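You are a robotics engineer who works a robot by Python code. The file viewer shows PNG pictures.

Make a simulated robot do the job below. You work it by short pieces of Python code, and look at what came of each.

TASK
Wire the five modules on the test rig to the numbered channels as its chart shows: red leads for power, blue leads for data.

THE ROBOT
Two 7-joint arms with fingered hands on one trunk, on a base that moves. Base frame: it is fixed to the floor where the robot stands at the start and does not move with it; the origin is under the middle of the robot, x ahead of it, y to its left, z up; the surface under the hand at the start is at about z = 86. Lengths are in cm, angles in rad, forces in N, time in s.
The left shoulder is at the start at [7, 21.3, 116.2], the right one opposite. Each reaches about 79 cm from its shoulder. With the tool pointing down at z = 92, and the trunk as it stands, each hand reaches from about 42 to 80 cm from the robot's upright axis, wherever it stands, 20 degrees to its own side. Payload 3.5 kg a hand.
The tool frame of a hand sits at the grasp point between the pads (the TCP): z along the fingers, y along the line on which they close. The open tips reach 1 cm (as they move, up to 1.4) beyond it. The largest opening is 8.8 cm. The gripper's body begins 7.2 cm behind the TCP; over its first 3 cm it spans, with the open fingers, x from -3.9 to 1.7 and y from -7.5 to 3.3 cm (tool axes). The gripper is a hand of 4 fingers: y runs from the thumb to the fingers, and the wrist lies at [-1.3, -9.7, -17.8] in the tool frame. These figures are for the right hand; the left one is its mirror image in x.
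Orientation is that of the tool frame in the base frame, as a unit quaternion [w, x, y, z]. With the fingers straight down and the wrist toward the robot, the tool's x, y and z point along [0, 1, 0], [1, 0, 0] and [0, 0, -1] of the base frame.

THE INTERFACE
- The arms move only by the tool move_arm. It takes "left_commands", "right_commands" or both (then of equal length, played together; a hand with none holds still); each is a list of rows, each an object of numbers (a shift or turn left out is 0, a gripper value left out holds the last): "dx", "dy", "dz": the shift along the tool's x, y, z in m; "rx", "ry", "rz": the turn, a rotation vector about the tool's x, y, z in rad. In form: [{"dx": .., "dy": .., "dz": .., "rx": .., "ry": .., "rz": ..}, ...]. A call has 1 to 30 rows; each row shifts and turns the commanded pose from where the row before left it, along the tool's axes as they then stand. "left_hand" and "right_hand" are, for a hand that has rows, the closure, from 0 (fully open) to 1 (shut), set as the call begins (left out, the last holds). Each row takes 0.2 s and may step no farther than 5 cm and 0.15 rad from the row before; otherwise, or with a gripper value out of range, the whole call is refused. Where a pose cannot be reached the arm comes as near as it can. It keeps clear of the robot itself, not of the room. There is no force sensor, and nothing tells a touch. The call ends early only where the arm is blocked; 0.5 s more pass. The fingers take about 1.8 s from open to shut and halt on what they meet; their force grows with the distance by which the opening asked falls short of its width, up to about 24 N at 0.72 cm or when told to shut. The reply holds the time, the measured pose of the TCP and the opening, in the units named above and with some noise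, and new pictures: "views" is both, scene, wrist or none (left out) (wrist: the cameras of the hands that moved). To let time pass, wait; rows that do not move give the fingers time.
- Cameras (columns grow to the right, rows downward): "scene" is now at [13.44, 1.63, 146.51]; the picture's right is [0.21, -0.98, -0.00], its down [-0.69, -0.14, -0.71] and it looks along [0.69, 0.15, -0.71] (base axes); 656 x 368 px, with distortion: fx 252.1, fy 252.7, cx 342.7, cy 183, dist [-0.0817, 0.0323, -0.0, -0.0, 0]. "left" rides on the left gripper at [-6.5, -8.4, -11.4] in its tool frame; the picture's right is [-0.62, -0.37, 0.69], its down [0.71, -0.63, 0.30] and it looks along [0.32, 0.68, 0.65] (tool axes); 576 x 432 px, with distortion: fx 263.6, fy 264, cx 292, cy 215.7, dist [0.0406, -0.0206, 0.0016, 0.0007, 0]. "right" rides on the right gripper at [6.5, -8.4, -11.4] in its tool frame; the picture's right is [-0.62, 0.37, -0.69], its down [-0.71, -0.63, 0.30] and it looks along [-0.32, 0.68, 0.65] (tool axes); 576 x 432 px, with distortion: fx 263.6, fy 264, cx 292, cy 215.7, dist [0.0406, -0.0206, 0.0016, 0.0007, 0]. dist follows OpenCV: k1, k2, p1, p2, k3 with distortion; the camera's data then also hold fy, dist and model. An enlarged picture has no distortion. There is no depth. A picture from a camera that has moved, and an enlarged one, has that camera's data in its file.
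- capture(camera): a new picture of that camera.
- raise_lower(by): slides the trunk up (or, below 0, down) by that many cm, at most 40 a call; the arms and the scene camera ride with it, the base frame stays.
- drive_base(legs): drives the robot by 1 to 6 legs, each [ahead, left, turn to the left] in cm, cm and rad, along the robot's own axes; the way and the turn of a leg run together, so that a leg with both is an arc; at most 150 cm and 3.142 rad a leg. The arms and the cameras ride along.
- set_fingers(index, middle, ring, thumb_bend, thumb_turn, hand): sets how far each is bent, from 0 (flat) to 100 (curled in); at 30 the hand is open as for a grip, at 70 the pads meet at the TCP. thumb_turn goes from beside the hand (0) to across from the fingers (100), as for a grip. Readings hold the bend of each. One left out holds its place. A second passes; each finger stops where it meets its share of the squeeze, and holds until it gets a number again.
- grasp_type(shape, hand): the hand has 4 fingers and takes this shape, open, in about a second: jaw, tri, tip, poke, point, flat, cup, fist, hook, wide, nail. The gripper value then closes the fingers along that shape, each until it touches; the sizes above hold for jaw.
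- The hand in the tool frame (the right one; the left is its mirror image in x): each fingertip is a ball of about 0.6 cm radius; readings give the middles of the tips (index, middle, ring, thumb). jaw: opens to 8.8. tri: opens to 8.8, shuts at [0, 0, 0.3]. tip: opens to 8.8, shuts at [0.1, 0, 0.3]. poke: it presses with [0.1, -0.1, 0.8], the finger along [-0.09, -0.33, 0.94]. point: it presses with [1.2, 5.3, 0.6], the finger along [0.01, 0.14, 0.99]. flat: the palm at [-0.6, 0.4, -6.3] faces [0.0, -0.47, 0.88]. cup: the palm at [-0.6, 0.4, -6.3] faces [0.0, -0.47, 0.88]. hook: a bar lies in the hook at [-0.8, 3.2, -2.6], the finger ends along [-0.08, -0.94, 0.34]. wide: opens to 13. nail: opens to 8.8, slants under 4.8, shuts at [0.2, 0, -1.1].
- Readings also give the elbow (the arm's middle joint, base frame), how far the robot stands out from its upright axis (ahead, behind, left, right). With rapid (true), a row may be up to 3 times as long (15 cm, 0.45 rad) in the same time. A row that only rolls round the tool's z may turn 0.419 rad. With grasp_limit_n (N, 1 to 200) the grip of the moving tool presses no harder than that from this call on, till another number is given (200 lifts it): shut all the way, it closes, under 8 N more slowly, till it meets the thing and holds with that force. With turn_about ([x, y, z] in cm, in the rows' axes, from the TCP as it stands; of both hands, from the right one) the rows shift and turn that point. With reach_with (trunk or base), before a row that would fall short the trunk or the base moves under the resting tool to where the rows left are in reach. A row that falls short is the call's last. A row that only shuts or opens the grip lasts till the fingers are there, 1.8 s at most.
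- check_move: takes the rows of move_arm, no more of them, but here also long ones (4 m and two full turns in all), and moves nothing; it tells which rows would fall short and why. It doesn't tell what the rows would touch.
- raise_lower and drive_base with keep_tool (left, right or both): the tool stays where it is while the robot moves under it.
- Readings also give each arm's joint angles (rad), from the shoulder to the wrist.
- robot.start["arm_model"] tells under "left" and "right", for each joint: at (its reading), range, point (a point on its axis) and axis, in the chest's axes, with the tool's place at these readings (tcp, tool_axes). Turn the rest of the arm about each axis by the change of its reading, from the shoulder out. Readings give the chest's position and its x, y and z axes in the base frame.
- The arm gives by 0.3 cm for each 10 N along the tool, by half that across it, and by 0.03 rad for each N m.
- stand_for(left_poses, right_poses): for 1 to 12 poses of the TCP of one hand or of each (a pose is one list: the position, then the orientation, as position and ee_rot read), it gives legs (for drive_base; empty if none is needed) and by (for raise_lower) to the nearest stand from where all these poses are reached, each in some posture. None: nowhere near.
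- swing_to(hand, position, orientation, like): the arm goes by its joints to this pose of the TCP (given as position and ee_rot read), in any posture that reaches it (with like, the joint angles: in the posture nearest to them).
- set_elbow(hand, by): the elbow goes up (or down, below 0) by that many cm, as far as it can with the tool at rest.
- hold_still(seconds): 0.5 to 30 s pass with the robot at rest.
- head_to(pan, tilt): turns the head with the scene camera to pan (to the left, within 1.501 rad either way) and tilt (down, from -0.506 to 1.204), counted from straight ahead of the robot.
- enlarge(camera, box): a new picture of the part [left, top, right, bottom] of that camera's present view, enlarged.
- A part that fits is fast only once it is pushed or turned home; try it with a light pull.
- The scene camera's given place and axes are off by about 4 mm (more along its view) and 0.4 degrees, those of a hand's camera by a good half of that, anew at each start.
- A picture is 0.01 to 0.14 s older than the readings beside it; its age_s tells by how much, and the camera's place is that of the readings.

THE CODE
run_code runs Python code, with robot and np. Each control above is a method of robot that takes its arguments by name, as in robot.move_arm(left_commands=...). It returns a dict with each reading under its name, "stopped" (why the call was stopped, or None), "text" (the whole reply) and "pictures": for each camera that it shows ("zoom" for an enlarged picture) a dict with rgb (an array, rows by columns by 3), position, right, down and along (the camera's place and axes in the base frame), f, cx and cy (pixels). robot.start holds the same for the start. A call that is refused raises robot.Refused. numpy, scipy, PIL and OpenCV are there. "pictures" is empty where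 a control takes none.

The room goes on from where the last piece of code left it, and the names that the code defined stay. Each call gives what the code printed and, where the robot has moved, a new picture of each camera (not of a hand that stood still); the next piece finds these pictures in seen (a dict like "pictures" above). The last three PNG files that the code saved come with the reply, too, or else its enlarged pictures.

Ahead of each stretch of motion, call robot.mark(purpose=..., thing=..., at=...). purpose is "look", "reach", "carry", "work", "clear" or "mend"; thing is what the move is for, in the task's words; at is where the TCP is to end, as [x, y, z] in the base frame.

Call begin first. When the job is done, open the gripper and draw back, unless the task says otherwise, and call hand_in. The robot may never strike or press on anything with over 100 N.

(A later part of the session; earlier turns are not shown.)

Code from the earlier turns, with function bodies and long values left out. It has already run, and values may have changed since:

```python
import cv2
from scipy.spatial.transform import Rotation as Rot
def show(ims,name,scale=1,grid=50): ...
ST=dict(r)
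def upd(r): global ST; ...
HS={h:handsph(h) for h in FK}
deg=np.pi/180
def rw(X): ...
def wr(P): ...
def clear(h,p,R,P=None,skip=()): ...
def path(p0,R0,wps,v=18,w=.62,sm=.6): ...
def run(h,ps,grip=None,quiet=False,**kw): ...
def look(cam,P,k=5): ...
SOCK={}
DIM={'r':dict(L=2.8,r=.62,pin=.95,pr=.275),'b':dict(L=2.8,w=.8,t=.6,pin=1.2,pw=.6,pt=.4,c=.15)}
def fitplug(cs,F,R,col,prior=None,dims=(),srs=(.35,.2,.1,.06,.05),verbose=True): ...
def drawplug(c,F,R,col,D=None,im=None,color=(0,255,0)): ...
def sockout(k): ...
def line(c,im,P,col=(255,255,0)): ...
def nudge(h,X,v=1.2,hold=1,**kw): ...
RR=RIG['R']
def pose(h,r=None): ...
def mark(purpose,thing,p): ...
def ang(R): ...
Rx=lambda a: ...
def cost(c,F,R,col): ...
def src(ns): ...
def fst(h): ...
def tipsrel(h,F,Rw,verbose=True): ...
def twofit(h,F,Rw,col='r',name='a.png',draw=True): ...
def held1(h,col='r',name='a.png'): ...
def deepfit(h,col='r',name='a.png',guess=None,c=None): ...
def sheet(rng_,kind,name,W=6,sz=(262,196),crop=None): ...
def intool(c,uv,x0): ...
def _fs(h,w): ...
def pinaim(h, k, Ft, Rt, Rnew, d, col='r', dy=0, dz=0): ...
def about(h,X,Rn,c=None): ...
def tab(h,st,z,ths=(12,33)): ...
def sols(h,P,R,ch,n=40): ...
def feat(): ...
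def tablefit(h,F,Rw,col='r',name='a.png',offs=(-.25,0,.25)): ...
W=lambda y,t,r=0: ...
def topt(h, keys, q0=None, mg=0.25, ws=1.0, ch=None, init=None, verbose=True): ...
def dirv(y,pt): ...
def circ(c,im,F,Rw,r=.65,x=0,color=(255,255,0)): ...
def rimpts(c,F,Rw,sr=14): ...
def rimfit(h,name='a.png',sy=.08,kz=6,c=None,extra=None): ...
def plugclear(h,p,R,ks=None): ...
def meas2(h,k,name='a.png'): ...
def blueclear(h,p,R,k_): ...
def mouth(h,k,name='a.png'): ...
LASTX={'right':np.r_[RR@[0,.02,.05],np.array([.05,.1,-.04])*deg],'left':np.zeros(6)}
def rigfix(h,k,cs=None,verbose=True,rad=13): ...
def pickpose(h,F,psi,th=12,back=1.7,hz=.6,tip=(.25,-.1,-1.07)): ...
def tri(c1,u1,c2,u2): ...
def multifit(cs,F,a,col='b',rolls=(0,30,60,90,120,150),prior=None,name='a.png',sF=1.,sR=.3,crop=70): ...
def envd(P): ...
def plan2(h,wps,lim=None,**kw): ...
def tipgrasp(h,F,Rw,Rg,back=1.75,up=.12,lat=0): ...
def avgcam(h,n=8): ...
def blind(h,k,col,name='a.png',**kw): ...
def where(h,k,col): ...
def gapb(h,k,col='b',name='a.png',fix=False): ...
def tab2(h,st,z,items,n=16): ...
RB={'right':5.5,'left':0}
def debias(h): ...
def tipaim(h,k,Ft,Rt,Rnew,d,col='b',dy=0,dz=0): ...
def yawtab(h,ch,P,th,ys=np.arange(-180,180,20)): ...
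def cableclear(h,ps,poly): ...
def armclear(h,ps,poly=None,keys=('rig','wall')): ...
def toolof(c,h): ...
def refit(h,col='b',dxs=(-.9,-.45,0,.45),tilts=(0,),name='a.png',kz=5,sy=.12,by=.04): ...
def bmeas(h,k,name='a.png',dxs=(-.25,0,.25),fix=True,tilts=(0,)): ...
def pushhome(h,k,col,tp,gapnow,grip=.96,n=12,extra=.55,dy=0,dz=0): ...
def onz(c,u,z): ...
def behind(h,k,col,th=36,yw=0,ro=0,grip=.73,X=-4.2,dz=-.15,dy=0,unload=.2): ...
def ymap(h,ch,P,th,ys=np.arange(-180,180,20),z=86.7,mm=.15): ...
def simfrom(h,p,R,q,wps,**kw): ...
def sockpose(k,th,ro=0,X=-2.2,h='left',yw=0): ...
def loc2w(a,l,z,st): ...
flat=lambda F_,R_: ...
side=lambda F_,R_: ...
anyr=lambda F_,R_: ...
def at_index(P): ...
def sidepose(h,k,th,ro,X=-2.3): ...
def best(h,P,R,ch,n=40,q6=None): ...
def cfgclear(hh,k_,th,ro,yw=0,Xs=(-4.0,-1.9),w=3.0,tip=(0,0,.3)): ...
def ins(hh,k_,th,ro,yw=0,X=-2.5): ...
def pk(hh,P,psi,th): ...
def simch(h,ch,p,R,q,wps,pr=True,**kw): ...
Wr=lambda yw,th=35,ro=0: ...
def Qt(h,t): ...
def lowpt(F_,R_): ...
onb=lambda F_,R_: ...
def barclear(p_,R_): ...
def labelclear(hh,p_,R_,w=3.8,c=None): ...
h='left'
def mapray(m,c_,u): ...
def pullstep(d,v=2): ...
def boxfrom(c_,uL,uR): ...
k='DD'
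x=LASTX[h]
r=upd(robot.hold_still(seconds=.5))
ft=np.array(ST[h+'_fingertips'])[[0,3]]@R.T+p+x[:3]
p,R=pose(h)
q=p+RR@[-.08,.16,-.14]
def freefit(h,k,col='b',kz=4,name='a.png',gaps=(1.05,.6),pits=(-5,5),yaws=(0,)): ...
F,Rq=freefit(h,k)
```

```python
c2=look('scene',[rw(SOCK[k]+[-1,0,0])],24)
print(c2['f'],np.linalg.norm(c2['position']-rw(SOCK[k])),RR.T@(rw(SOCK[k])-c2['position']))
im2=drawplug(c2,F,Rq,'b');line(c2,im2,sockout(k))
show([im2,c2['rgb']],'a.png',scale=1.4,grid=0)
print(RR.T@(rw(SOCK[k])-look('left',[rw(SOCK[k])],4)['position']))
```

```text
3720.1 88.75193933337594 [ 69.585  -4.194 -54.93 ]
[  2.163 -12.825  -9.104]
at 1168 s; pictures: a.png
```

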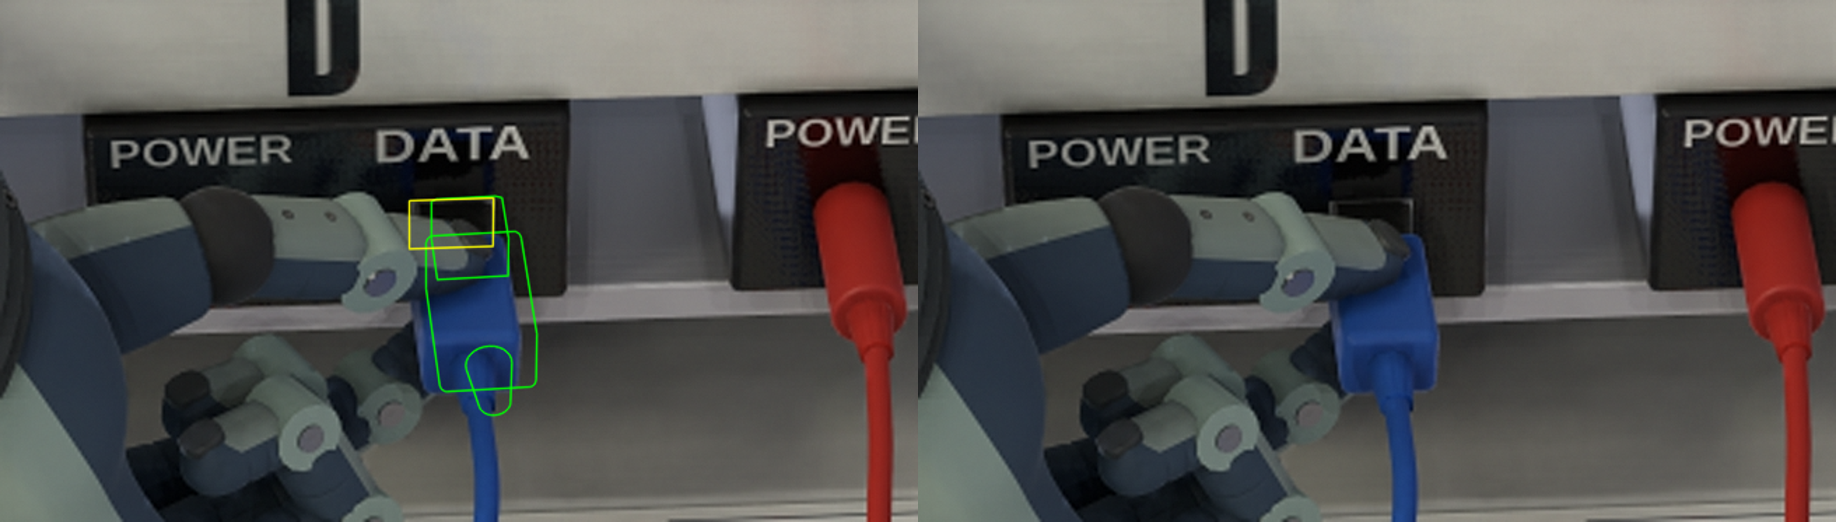

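```python
nudge(h,[0,0,-.13],v=.5,hold=2);fst(h)
F,Rq=freefit(h,k,name=None) if False else freefit(h,k)
ima=cv2.imread('a.png')[:,:,::-1]
c2=look('scene',[rw(SOCK[k]+[-1,0,0])],24);im2=drawplug(c2,F,Rq,'b');line(c2,im2,sockout(k))
show([im2,c2['rgb']],'b.png',scale=1.4,grid=0)
```

```text
t 1169.1 left [ 74.75  -6.91 102.3 ] err [ 0.02  0.2  -0.18] [ 0.1  0.2 -0. ] open 0.7 q [ 1.74  0.79  0.52  0.95 -0.17 -0.45  1.98] chest z 127.25
 open 0.7 tips [[-0.13, 0.83, 0.33], [0.02, -0.92, 0.22]] dist 1.76 bend [69.0, 100.0, 100.0, 67.0, 100.0] t 1169.1
  95 [-1.22 -0.29 -0.05] yaw 1.0 pitch 3.6 roll 1.5
  71 [-1.23 -0.32 -0.07] yaw 3.3 pitch 5.4 roll 1.2
  tips on plug [[-0.87, 0.47, -1.04], [-0.88, 0.41, 0.71]] camX -2.2
at 1169 s; pictures: scene, a.png, b.png
```

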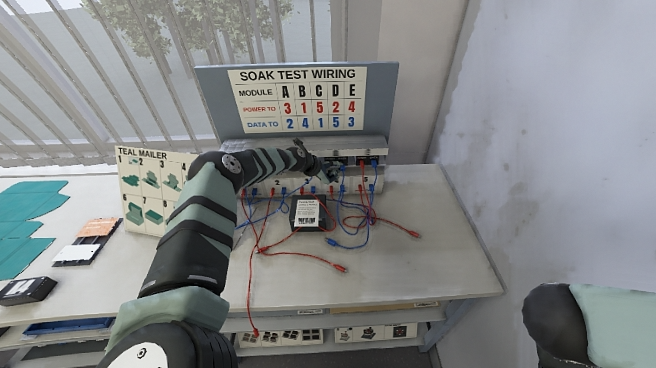

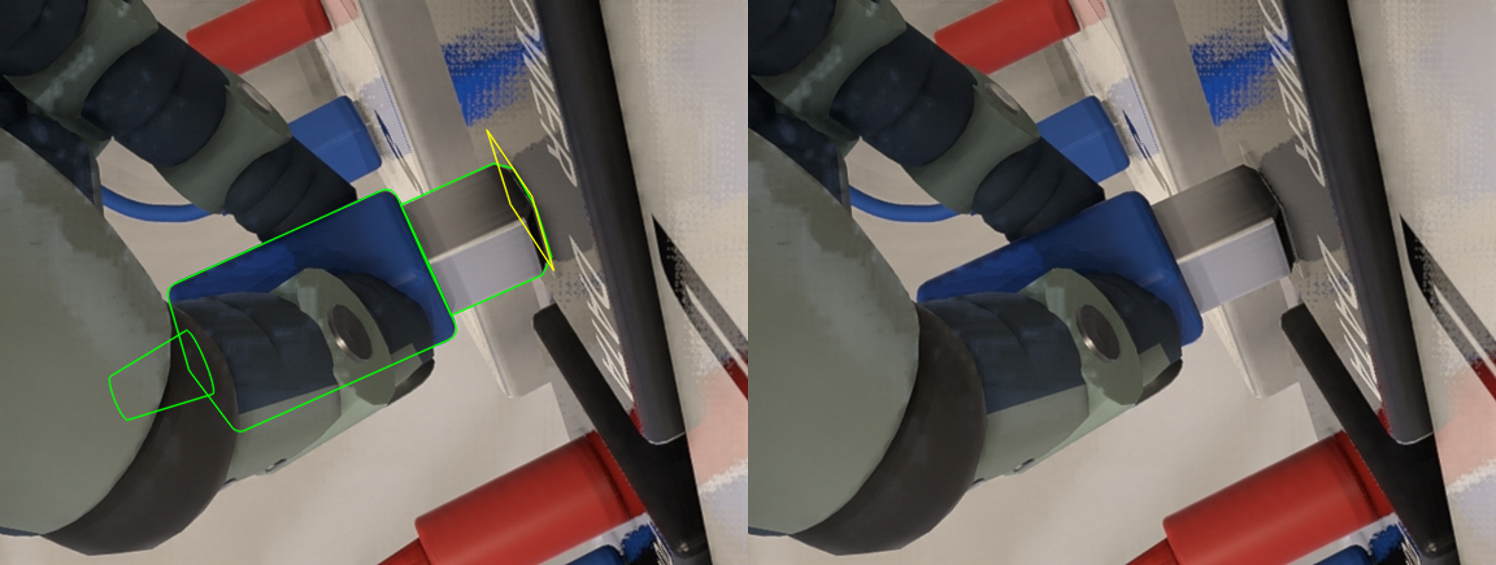

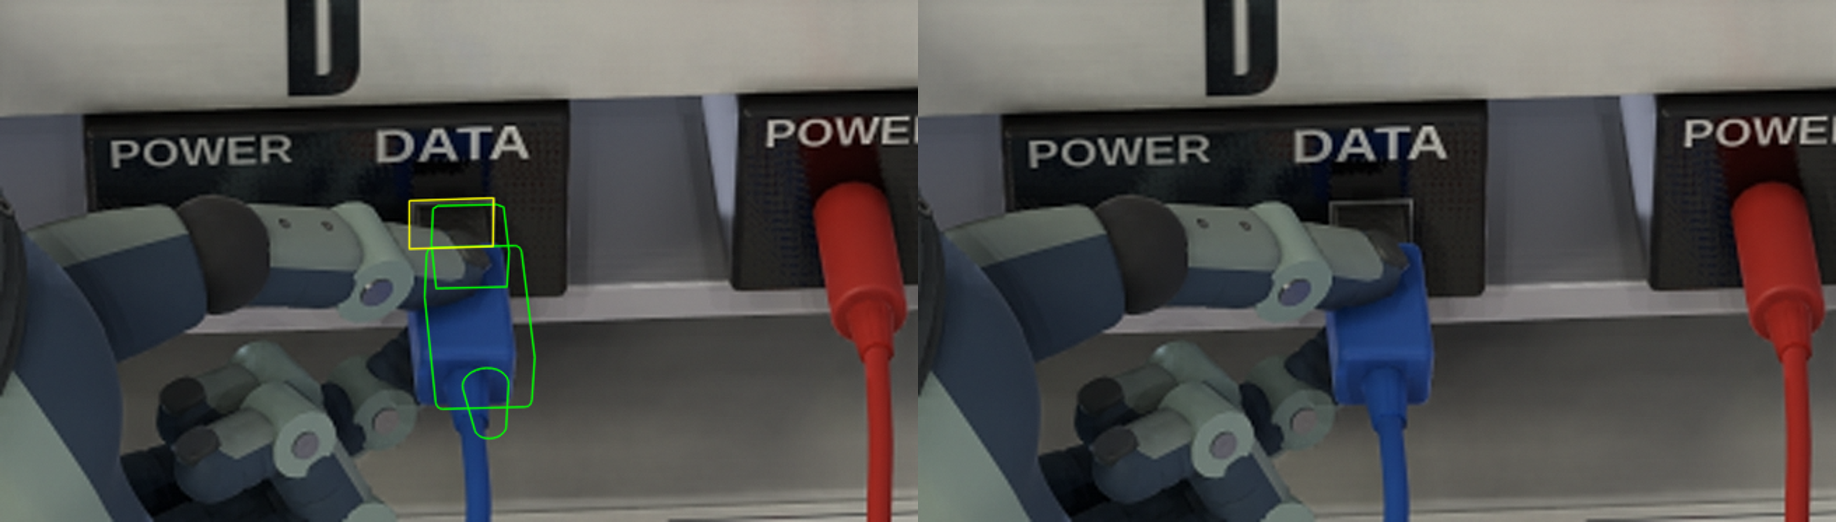

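```python
nudge(h,[-.27,0,.03],v=.7,hold=2);fst(h)
def twofit(h,k,col='b',g0=1.5,name='a.png',kz=4):
    c1=look(h,[rw(SOCK[k]+[-1.8,0,0])],kz);c2=look('scene',[rw(SOCK[k]+[-1.5,0,0])],24);x=LASTX[h];c=dict(c1);c['position']=c1['position']+x[:3];o=[]
    for g in (g0-.2,g0+.1):
      for pit in (-3,3):
        R0=RR@Rot.from_euler('y',-pit*deg).as_matrix()
        F,Rq,_=fitplug([c],rw(SOCK[k])-R0[:,0]*g,R0,col,prior=lambda F,R:np.r_[(wr(F)-SOCK[k])[1]/.03,(RR.T@R)[2,1]/.05],srs=(.3,.15,.1,.06,.04),verbose=False);o.append((cost(c,F,Rq,col),F,Rq))
    s,F,Rq=max(o,key=lambda t:t[0]);e=wr(F)-SOCK[k];print(round(s),e.round(2),ang(Rq),'tip',(e+(RR.T@Rq)[:,0]*1.3).round(2))
    im=drawplug(c,F,Rq,col);line(c,im,sockout(k));im2=drawplug(c2,F,Rq,col);line(c2,im2,sockout(k))
    show([im,c['rgb']],name,scale=1.5,grid=0);show([im2,c2['rgb']],'b.png',scale=1.4,grid=0);return F,Rq,c,c2
rigfix(h,k,verbose=True)
F,Rq,c1,c2=twofit(h,k)
```

```text
t 1170.2 left [ 74.57  -6.99 102.37] err [ 0.09 -0.05  0.04] [0. 0. 0.] open 0.7 q [ 1.76  0.8   0.51  0.97 -0.17 -0.44  1.98] chest z 127.25
 open 0.7 tips [[-0.13, 0.83, 0.33], [0.02, -0.92, 0.22]] dist 1.76 bend [69.0, 100.0, 100.0, 67.0, 100.0] t 1170.2
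 rigfix n 5 shift(rig) [-0.016 -0.013 -0.047] rot [ 0.046  0.01  -0.016] resid [0. 0. 0. 0. 0.]
69 [-1.5  -0.01  0.08] yaw 5.2 pitch 5.1 roll 1.6 tip [-0.22  0.1   0.2 ]
at 1170 s; pictures: scene, a.png, b.png
```

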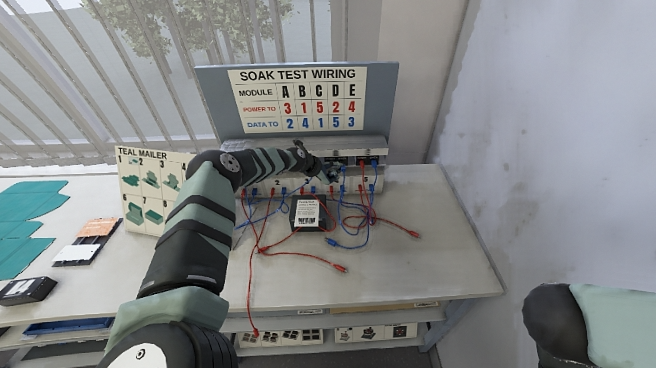

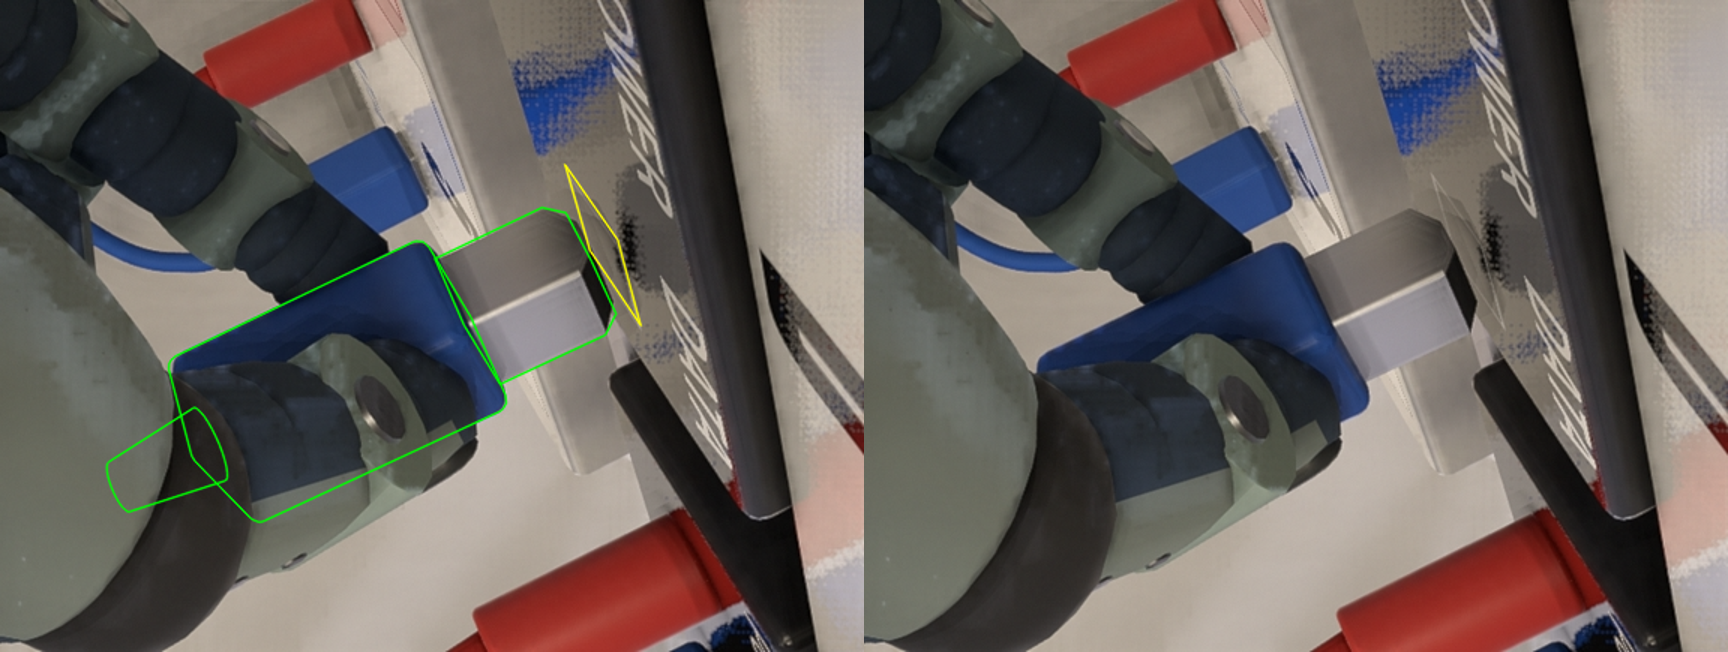

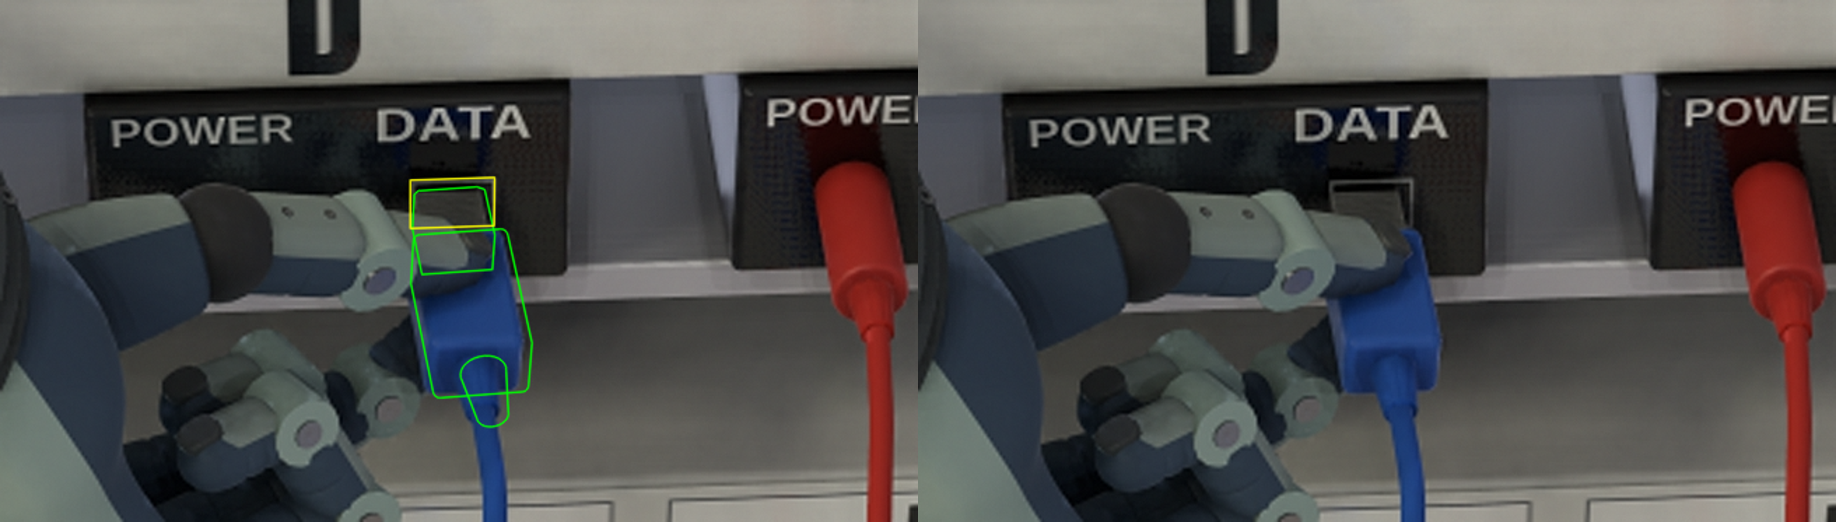

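```python
def joint(h,k,c1,c2,F,Rq,col='b',dc2=(0,0,0)):
    c2=dict(c2);c2['position']=c2['position']+RR@np.array(dc2,float);o=[]
    for dy,yw in((0,0),(.08,-2),(.15,-4),(-.08,2)):
        F_,R_,_=fitplug([c1,c2],F+RR@[0,dy,dy*.7],Rot.from_euler('z',yw*deg).as_matrix()@Rq,col,srs=(.15,.1,.06,.04),verbose=False);o.append((cost(c1,F_,R_,col)+cost(c2,F_,R_,col),F_,R_))
    o.sort(key=lambda t:-t[0])
    for s,F_,R_ in o: e=wr(F_)-SOCK[k];print(round(s),e.round(2),ang(R_),'tip',(e+(RR.T@R_)[:,0]*1.3).round(2))
    s,F_,R_=o[0];im=drawplug(c1,F_,R_,col);line(c1,im,sockout(k));im2=drawplug(c2,F_,R_,col);line(c2,im2,sockout(k))
    show([im,im2],'a.png',scale=1.5,grid=0);return F_,R_
F2,R2_=joint(h,k,c1,c2,F,Rq,dc2=(0,.02,.02))
```

```text
124 [-1.51  0.09  0.16] yaw 3.9 pitch 4.3 roll 3.9 tip [-0.22  0.18  0.25]
122 [-1.51  0.09  0.16] yaw 3.9 pitch 4.4 roll 4.3 tip [-0.22  0.18  0.26]
121 [-1.51  0.09  0.16] yaw 3.9 pitch 4.4 roll 4.1 tip [-0.22  0.18  0.26]
119 [-1.51  0.09  0.16] yaw 3.9 pitch 4.5 roll 4.5 tip [-0.22  0.18  0.26]
at 1170 s; pictures: a.png
```

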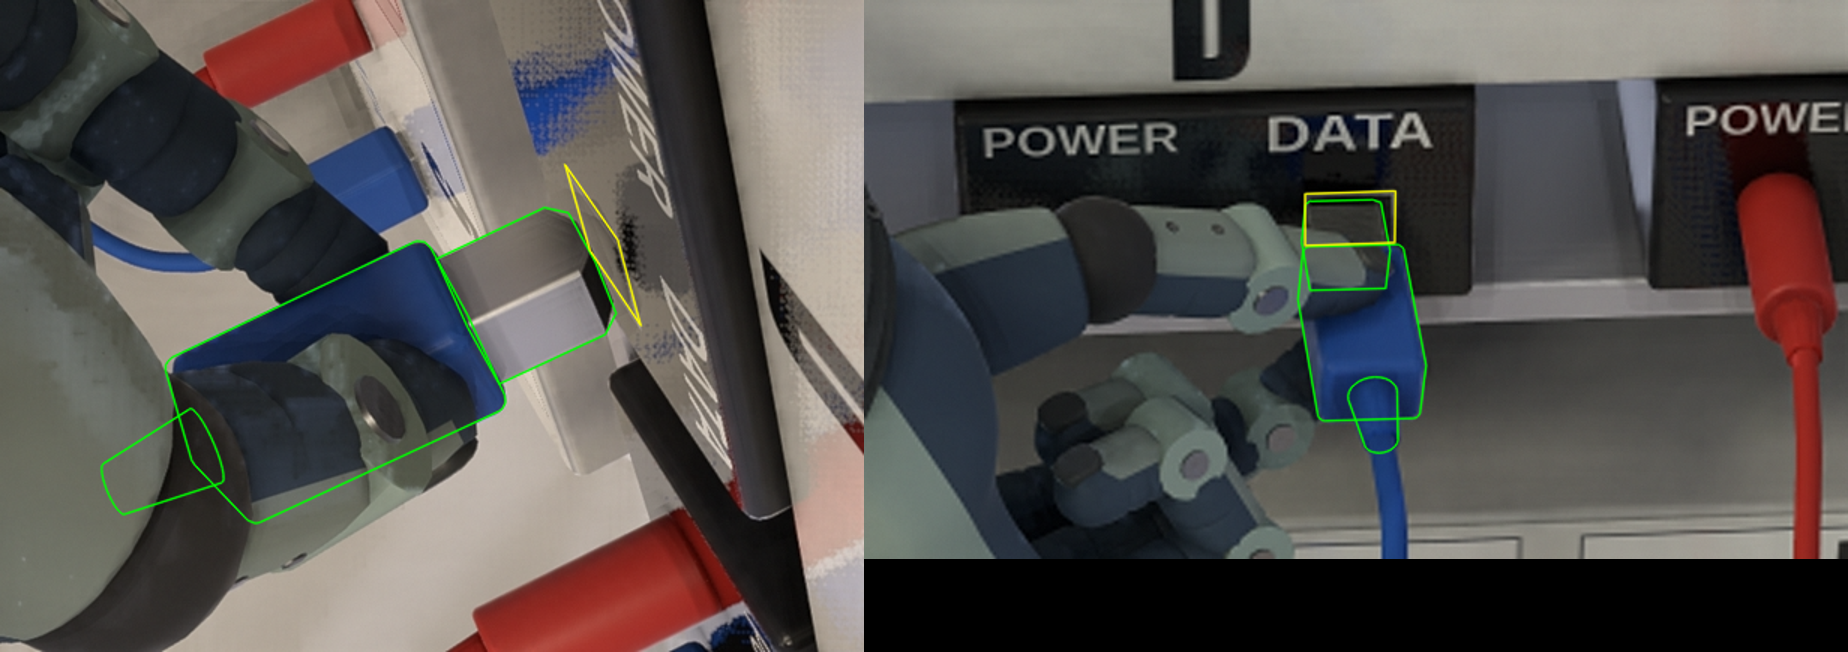

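```python
print(RB)
p,R=toolof(c1,h);p=p-LASTX[h][:3];print(p,pose(h)[0])
Rt=R2_@Rx(-2.5*deg)
Rn=RR@Rt.T@R
tipw=F2+R2_[:,0]*1.1
def aim(d,dy=0,dz=0): return rw(SOCK[k]+[-d-.2,dy,dz])-Rn@(R.T@(tipw-p))
for d in (.2,-.3,-.75): print(d,aim(d),clear(h,aim(d),Rn,None,('wall',)),plugclear(h,aim(d),Rn))
print(HS[h][[0,31,36]],len(HS[h]));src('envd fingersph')
```

```text
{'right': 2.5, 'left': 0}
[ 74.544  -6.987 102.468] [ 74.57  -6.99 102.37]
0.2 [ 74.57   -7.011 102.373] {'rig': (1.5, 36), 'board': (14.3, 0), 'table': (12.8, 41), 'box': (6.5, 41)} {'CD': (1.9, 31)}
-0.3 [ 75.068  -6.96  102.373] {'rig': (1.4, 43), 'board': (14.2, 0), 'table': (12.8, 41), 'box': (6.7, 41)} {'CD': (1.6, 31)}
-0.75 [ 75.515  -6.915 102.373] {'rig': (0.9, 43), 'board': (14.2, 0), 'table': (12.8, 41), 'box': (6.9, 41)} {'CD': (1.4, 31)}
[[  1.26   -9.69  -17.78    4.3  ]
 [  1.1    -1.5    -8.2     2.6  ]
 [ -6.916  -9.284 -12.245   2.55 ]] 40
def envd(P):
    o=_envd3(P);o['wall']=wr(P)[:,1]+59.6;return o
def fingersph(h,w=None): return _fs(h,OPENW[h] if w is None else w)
at 1170 s; pictures: none, as the robot has not moved
```

```python
q=aim(.18)+(pose(h)[0]-p)
mark('work','blue plug at DD: line the pin up with the mouth',q)
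p0,R0=pose(h);run(h,path(p0,R0,[(q,Rn)],v=2,w=.2,sm=.2)+[(q,Rn)]*2)
rigfix(h,k,verbose=True)
F,Rq,c1,c2=twofit(h,k);F2,R2_=joint(h,k,c1,c2,F,Rq,dc2=(0,.02,.02))
```

```text
t 1171.7 left [ 74.57  -7.06 102.31] err [-0.05 -0.05  0.03] [ 0.   0.2 -0. ] open 0.76 q [ 1.66  0.78  0.58  0.8  -0.22 -0.64  2.01] chest z 127.25
few matches 0
 (face match failed, last correction used)
77 [-1.55 -0.02  0.12] yaw 0.6 pitch 27.4 roll 6.2 tip [-0.4  -0.01  0.72]
136 [-1.49  0.05  0.2 ] yaw -2.0 pitch 26.3 roll 9.5 tip [-0.32  0.01  0.78]
135 [-1.49  0.05  0.2 ] yaw -2.0 pitch 26.3 roll 9.6 tip [-0.32  0.01  0.78]
135 [-1.49  0.05  0.2 ] yaw -1.9 pitch 26.3 roll 9.5 tip [-0.33  0.02  0.78]
134 [-1.49  0.05  0.2 ] yaw -1.9 pitch 26.3 roll 9.6 tip [-0.32  0.02  0.78]
at 1172 s; pictures: scene, left, b.png, a.png
```

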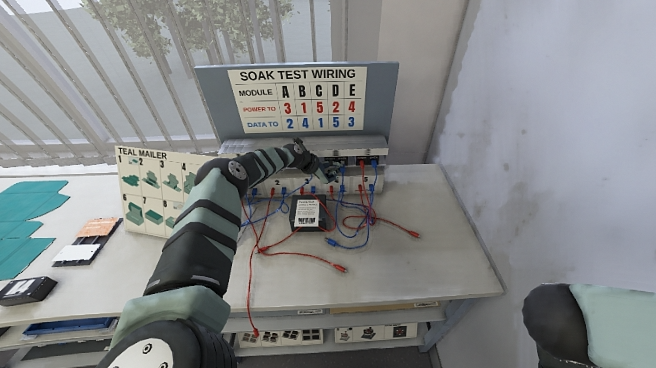

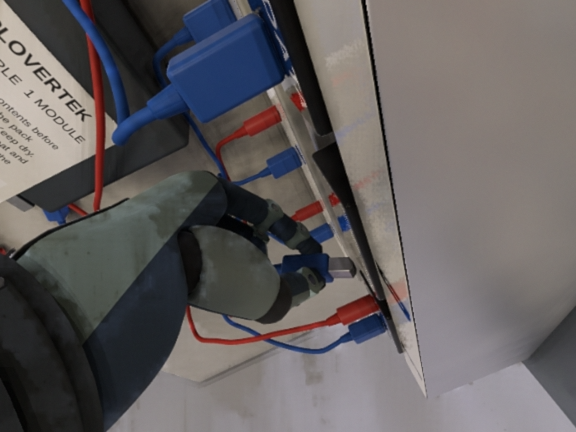

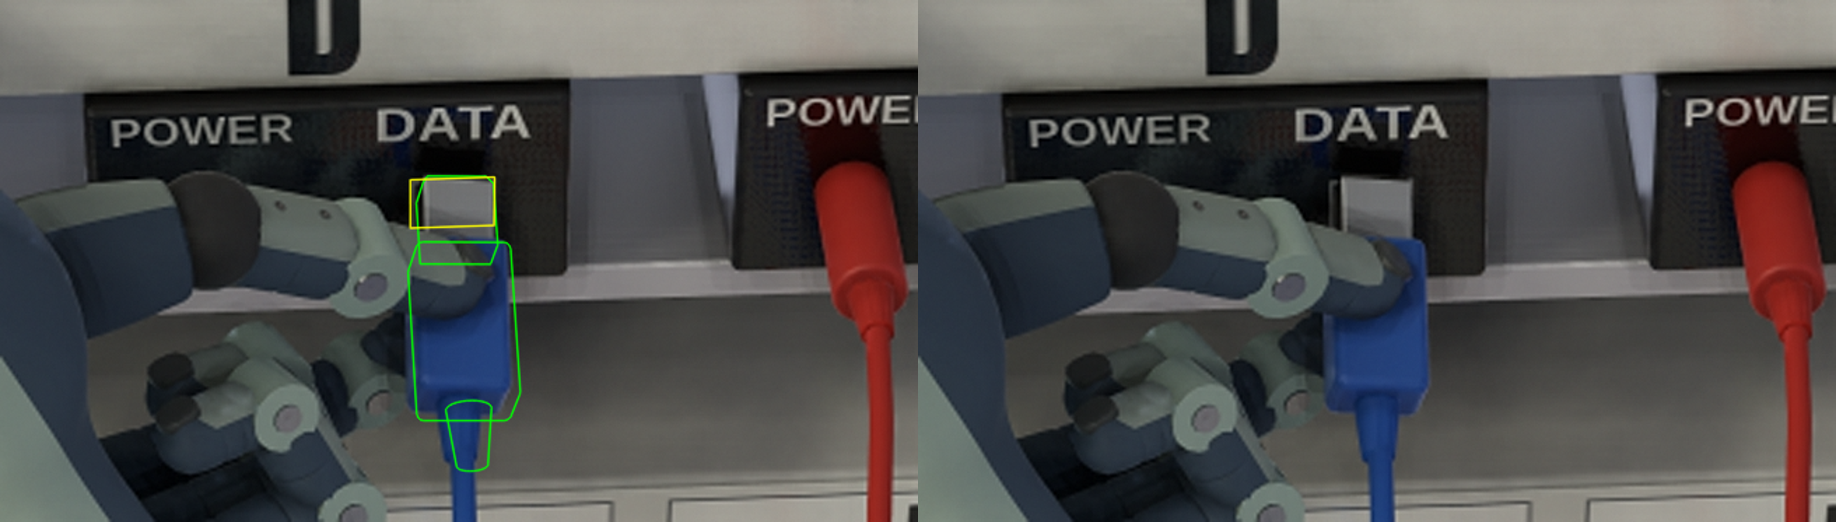

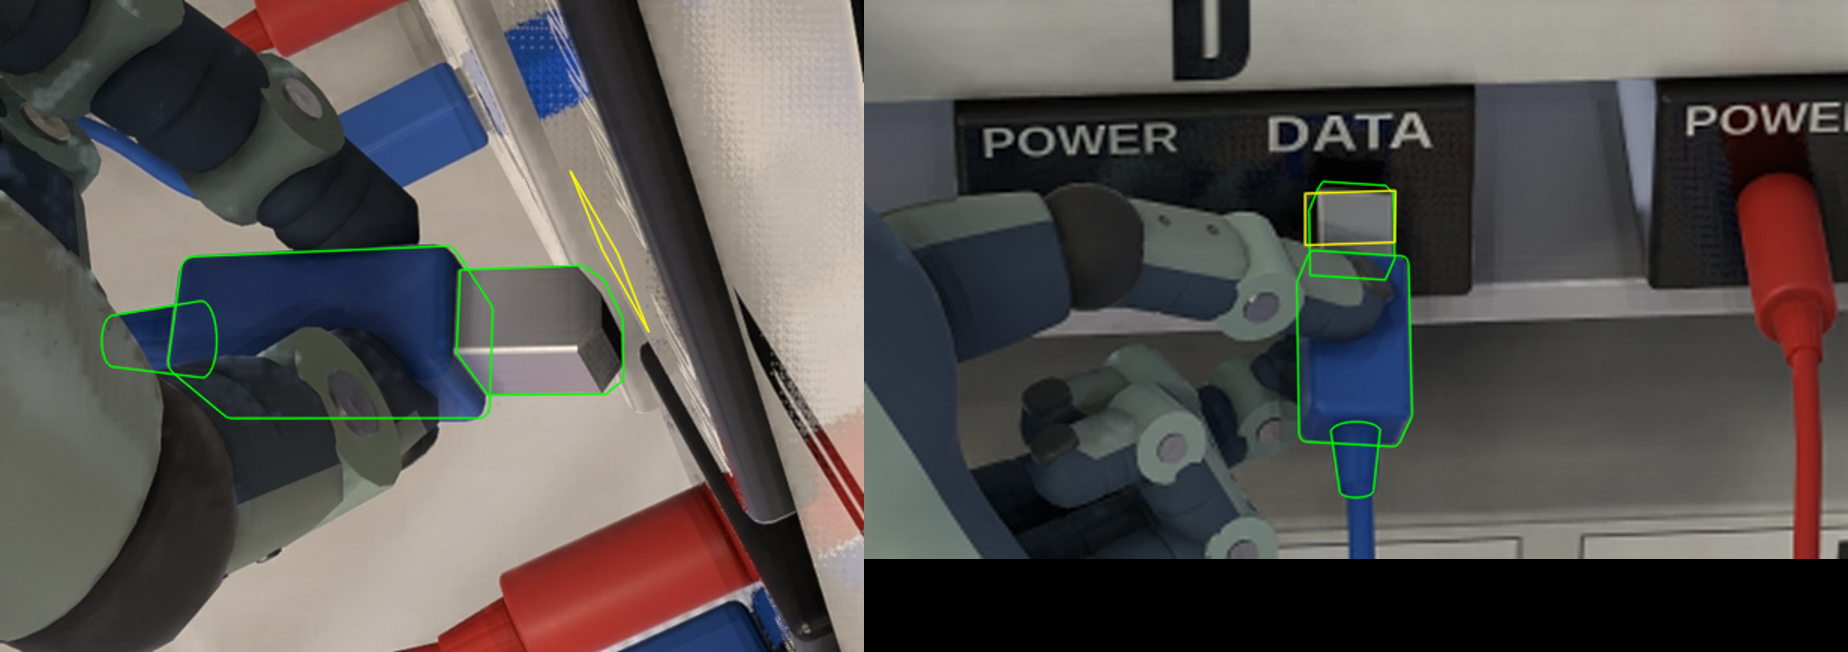

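```python
fst(h);p,R=toolof(c1,h);p=p-LASTX[h][:3]
ft=np.array(ST[h+'_fingertips'])[[0,3]]@R.T+p+LASTX[h][:3];print(((ft-F2)@R2_).round(2),(wr(ft)-SOCK[k]).round(2))
print(ST['text']);print(DIM);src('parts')
```

```text
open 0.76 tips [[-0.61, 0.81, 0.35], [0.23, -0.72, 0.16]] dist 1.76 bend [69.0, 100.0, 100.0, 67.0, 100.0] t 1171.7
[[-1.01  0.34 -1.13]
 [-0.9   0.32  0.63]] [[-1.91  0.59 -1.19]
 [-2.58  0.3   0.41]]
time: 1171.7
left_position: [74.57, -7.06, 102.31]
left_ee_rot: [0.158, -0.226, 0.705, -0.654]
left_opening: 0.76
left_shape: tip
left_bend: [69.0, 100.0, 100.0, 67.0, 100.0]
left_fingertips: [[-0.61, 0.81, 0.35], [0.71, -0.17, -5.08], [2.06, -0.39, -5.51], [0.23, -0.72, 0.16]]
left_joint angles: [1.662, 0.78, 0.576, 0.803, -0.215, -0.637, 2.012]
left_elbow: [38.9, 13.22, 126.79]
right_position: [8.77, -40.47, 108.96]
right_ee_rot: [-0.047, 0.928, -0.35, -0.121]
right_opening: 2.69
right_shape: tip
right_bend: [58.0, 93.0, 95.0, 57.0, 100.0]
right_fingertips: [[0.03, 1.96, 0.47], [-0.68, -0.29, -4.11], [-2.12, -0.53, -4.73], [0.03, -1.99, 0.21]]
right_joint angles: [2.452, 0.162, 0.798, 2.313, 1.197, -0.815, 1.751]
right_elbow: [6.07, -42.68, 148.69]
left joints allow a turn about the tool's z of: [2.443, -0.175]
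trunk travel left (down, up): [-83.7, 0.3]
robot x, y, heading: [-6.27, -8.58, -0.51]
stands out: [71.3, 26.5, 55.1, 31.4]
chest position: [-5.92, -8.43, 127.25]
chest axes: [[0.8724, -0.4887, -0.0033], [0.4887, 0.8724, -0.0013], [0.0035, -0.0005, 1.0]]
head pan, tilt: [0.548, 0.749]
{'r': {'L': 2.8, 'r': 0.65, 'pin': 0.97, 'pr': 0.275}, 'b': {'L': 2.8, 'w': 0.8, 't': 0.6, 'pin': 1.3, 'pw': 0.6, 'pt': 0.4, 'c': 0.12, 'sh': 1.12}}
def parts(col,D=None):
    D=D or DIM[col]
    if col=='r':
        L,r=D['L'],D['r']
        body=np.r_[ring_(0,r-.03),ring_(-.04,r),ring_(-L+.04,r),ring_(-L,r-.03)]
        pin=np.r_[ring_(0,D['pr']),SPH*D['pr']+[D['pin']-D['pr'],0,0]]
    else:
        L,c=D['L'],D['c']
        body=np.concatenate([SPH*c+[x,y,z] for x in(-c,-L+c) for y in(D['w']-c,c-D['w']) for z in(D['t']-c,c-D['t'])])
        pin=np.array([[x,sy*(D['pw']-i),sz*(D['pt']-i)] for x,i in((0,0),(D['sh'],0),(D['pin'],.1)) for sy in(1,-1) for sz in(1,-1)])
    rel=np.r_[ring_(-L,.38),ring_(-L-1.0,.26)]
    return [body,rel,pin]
at 1172 s; pictures: none, as the robot has not moved
```

```python
mark('mend','blue plug at DD: ease the pinch so that it levels',pose(h)[0])
r=upd(robot.move_arm(left_commands=[{}]*4,grasp_limit_n=6));fst(h)
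def both(h,k,F,Rq,col='b',kz=4,dc2=(0,.02,.02),pits=(0,),name='a.png'):
    c1=look(h,[rw(SOCK[k]+[-1.8,0,0])],kz);c2=look('scene',[rw(SOCK[k]+[-1.5,0,0])],24);c1=dict(c1);c1['position']=c1['position']+LASTX[h][:3];c2=dict(c2);c2['position']=c2['position']+RR@np.array(dc2,float);o=[]
    for pit in pits:
      for dx in (-.25,0,.25):
        dR=Rot.from_rotvec(RR[:,1]*-pit*deg).as_matrix();m=F-Rq[:,0]*1.0
        F_,R_,_=fitplug([c1,c2],m+dR@(F-m)+RR[:,0]*dx,dR@Rq,col,srs=(.4,.25,.15,.1,.06,.04),verbose=False);o.append((cost(c1,F_,R_,col)+cost(c2,F_,R_,col),F_,R_))
    o.sort(key=lambda t:-t[0]);L=DIM[col]['pin']
    for s,F_,R_ in o[:2]: e=wr(F_)-SOCK[k];print(' ',round(s),'front',e.round(2),ang(R_),'tip',(e+(RR.T@R_)[:,0]*L).round(2))
    s,F_,R_=o[0];p,R=toolof(c1,h);ft=np.array(ST[h+'_fingertips'])[[0,3]]@R.T+p;print('  tips on plug',((ft-F_)@R_).round(2).tolist(),'camX %.1f'%wr(c1['position'])[0])
    im=drawplug(c1,F_,R_,col);line(c1,im,sockout(k));im2=drawplug(c2,F_,R_,col);line(c2,im2,sockout(k))
    show([im,c1['rgb'],im2[:,170:-170],c2['rgb'][:,170:-170]],name,scale=1.1,grid=0);both.c=(c1,c2);both.pR=(p,R);return F_,R_
F2,R2_=both(h,k,F2,R2_,pits=(0,-12,-24))
```

```text
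open 0.86 tips [[-0.13, 0.9, 0.36], [-0.32, -0.96, 0.22]] dist 1.87 bend [67.0, 100.0, 100.0, 67.0, 100.0] t 1173.0
  147 front [-1.44 -0.01 -0.19] yaw -1.2 pitch -2.6 roll -1.1 tip [-0.14 -0.04 -0.25]
  144 front [-1.43 -0.01 -0.19] yaw -1.2 pitch -2.5 roll -1.1 tip [-0.14 -0.04 -0.25]
  tips on plug [[-0.86, 0.4, -1.08], [-0.64, 0.48, 0.78]] camX -1.0
at 1176 s; pictures: scene, a.png
```

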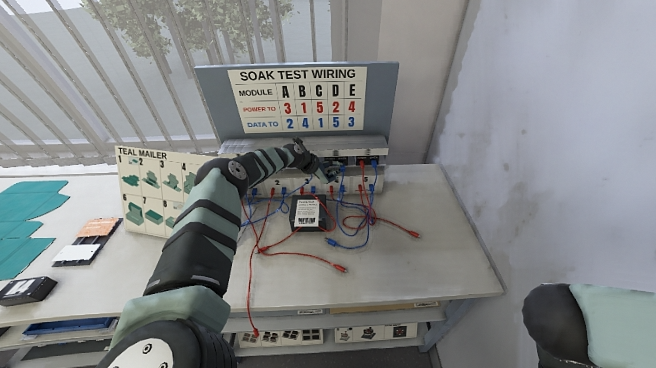

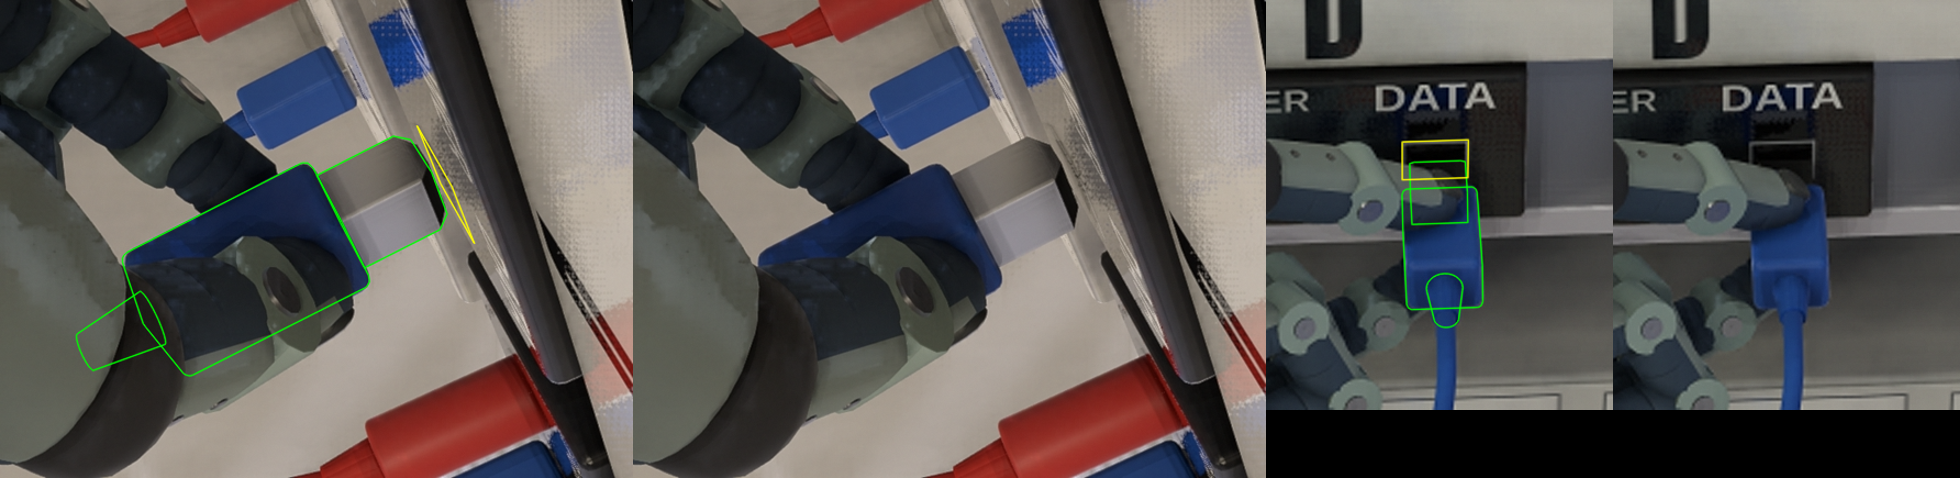

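```python
def correct(h,k,F,Rq,d=.12,col='b',dy=0,dz=0,fr=1.,v=2,go_=True):
    p,R=both.pR;p=p-LASTX[h][:3];dR=Rot.from_rotvec(Rot.from_matrix(RR@Rq.T).as_rotvec()*fr).as_matrix();L=DIM[col]['pin']
    tipw=F+Rq[:,0]*L;q=rw(SOCK[k]+[-d,dy,dz])-dR@(tipw-p);p0,R0=pose(h);q=q+(p0-p);Rn=dR@R0
    print(' shift',(RR.T@(q-p0)).round(2),clear(h,q,Rn,None,('wall',)),plugclear(h,q,Rn))
    if go_: run(h,path(p0,R0,[(q,Rn)],v=v,w=.2,sm=.2)+[(q,Rn)]*2);fst(h)
mark('work','blue plug at DD: line the pin up with the mouth',pose(h)[0]+[0,0,.2])
correct(h,k,F2,R2_)
F2,R2_=both(h,k,F2+[0,0,.2],RR)
```

```text
shift [ 0.01 -0.01  0.15] {'rig': (2.0, 43), 'board': (14.7, 0), 'table': (12.9, 41), 'box': (6.5, 41)} {'CD': (2.1, 31)}
t 1177.6 left [ 74.58  -7.04 102.36] err [-0.02  0.01 -0.09] [-0.4  0.3 -0.2] open 0.69 q [ 1.71  0.78  0.54  0.87 -0.2  -0.55  1.99] chest z 127.25
 open 0.69 tips [[-0.13, 0.9, 0.36], [-0.02, -1.07, 0.24]] dist 1.98 bend [67.0, 100.0, 100.0, 67.0, 100.0] t 1177.6
  142 front [-1.46 -0.13 -0.12] yaw -2.5 pitch 3.3 roll 1.1 tip [-0.16 -0.18 -0.05]
  142 front [-1.46 -0.13 -0.12] yaw -2.5 pitch 3.3 roll 1.0 tip [-0.16 -0.18 -0.05]
  tips on plug [[-0.91, 0.46, -1.05], [-0.82, 0.41, 0.92]] camX -1.6
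at 1180 s; pictures: scene, left, a.png
```

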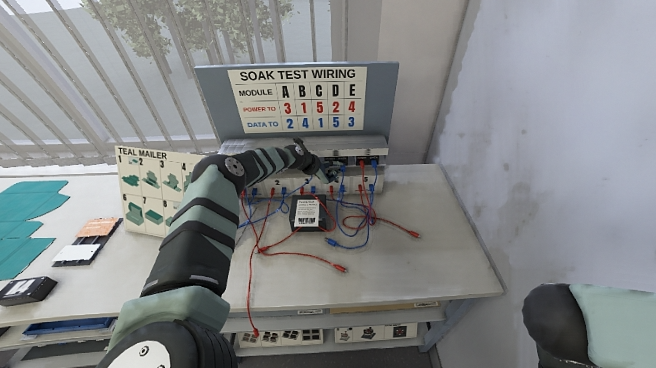

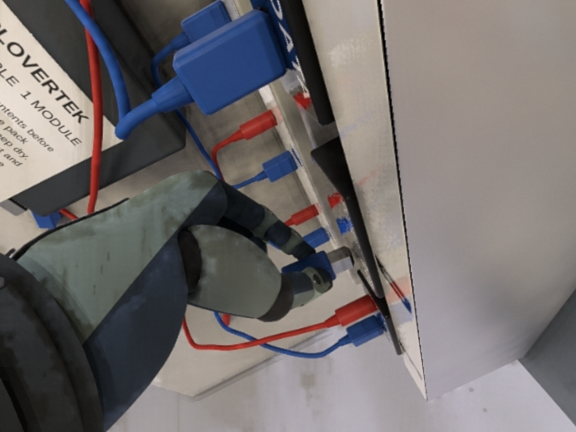

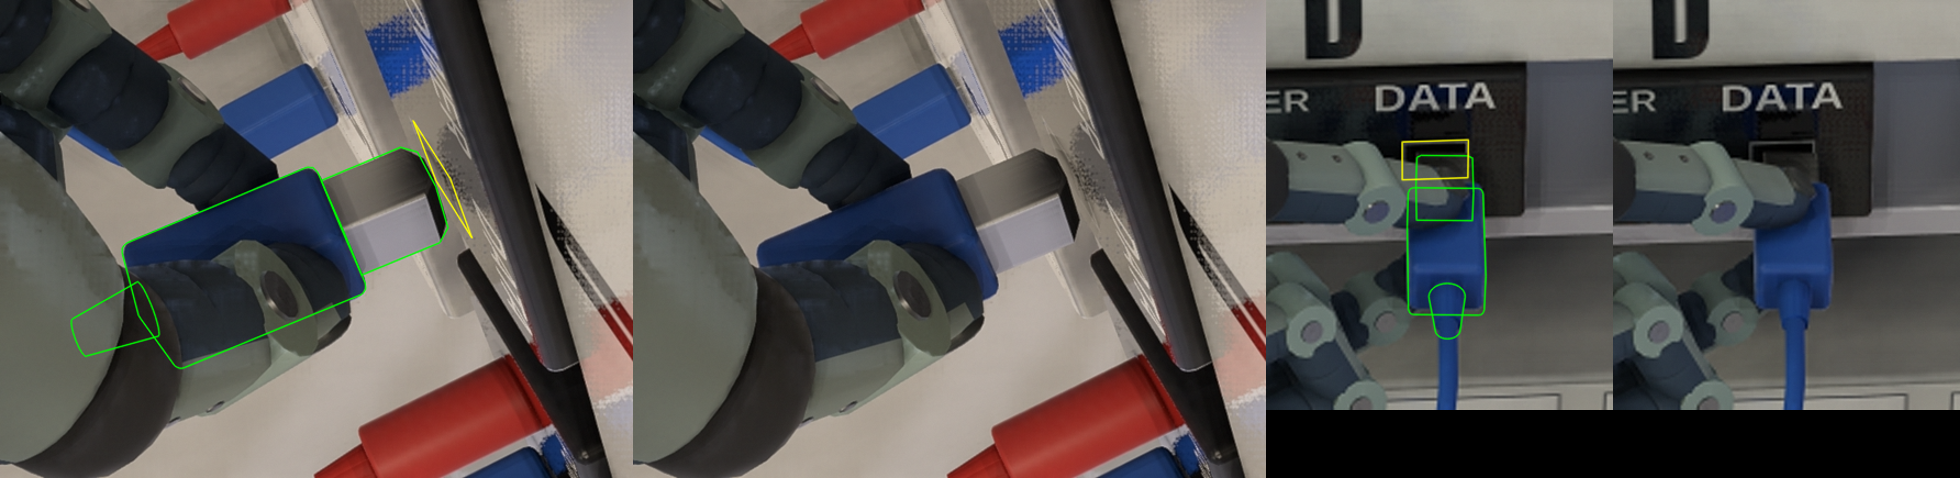

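```python
p,R=pose(h);a=p+RR@[0,.17,.07];b=a+RR@[.5,0,0]
mark('work','blue plug into DD (module D data)',b)
run(h,path(p,R,[(a,R)],v=.6,sm=.2)+[(a,R)]+path(a,R,[(b,R)],v=.7,sm=.2)+[(b,R)]);fst(h)
F2,R2_=both(h,k,rw(SOCK[k]+[-1.05,0,0]),RR)
```

```text
t 1183.2 left [ 74.93  -6.85 102.38] err [-0.13 -0.03 -0.05] [ 0.1 -0.  -0. ] open 0.68 q [ 1.69  0.78  0.55  0.83 -0.2  -0.58  1.99] chest z 127.25
 open 0.68 tips [[-0.13, 0.9, 0.36], [-0.14, -0.93, 0.23]] dist 1.83 bend [66.0, 100.0, 100.0, 67.0, 100.0] t 1183.2
  141 front [-1.05  0.06 -0.04] yaw -3.6 pitch 0.4 roll 2.0 tip [ 0.25 -0.03 -0.03]
  140 front [-1.04  0.06 -0.04] yaw -3.6 pitch 0.4 roll 2.1 tip [ 0.25 -0.02 -0.03]
  tips on plug [[-0.86, 0.37, -1.06], [-0.77, 0.42, 0.77]] camX -1.1
at 1183 s; pictures: scene, left, a.png
```

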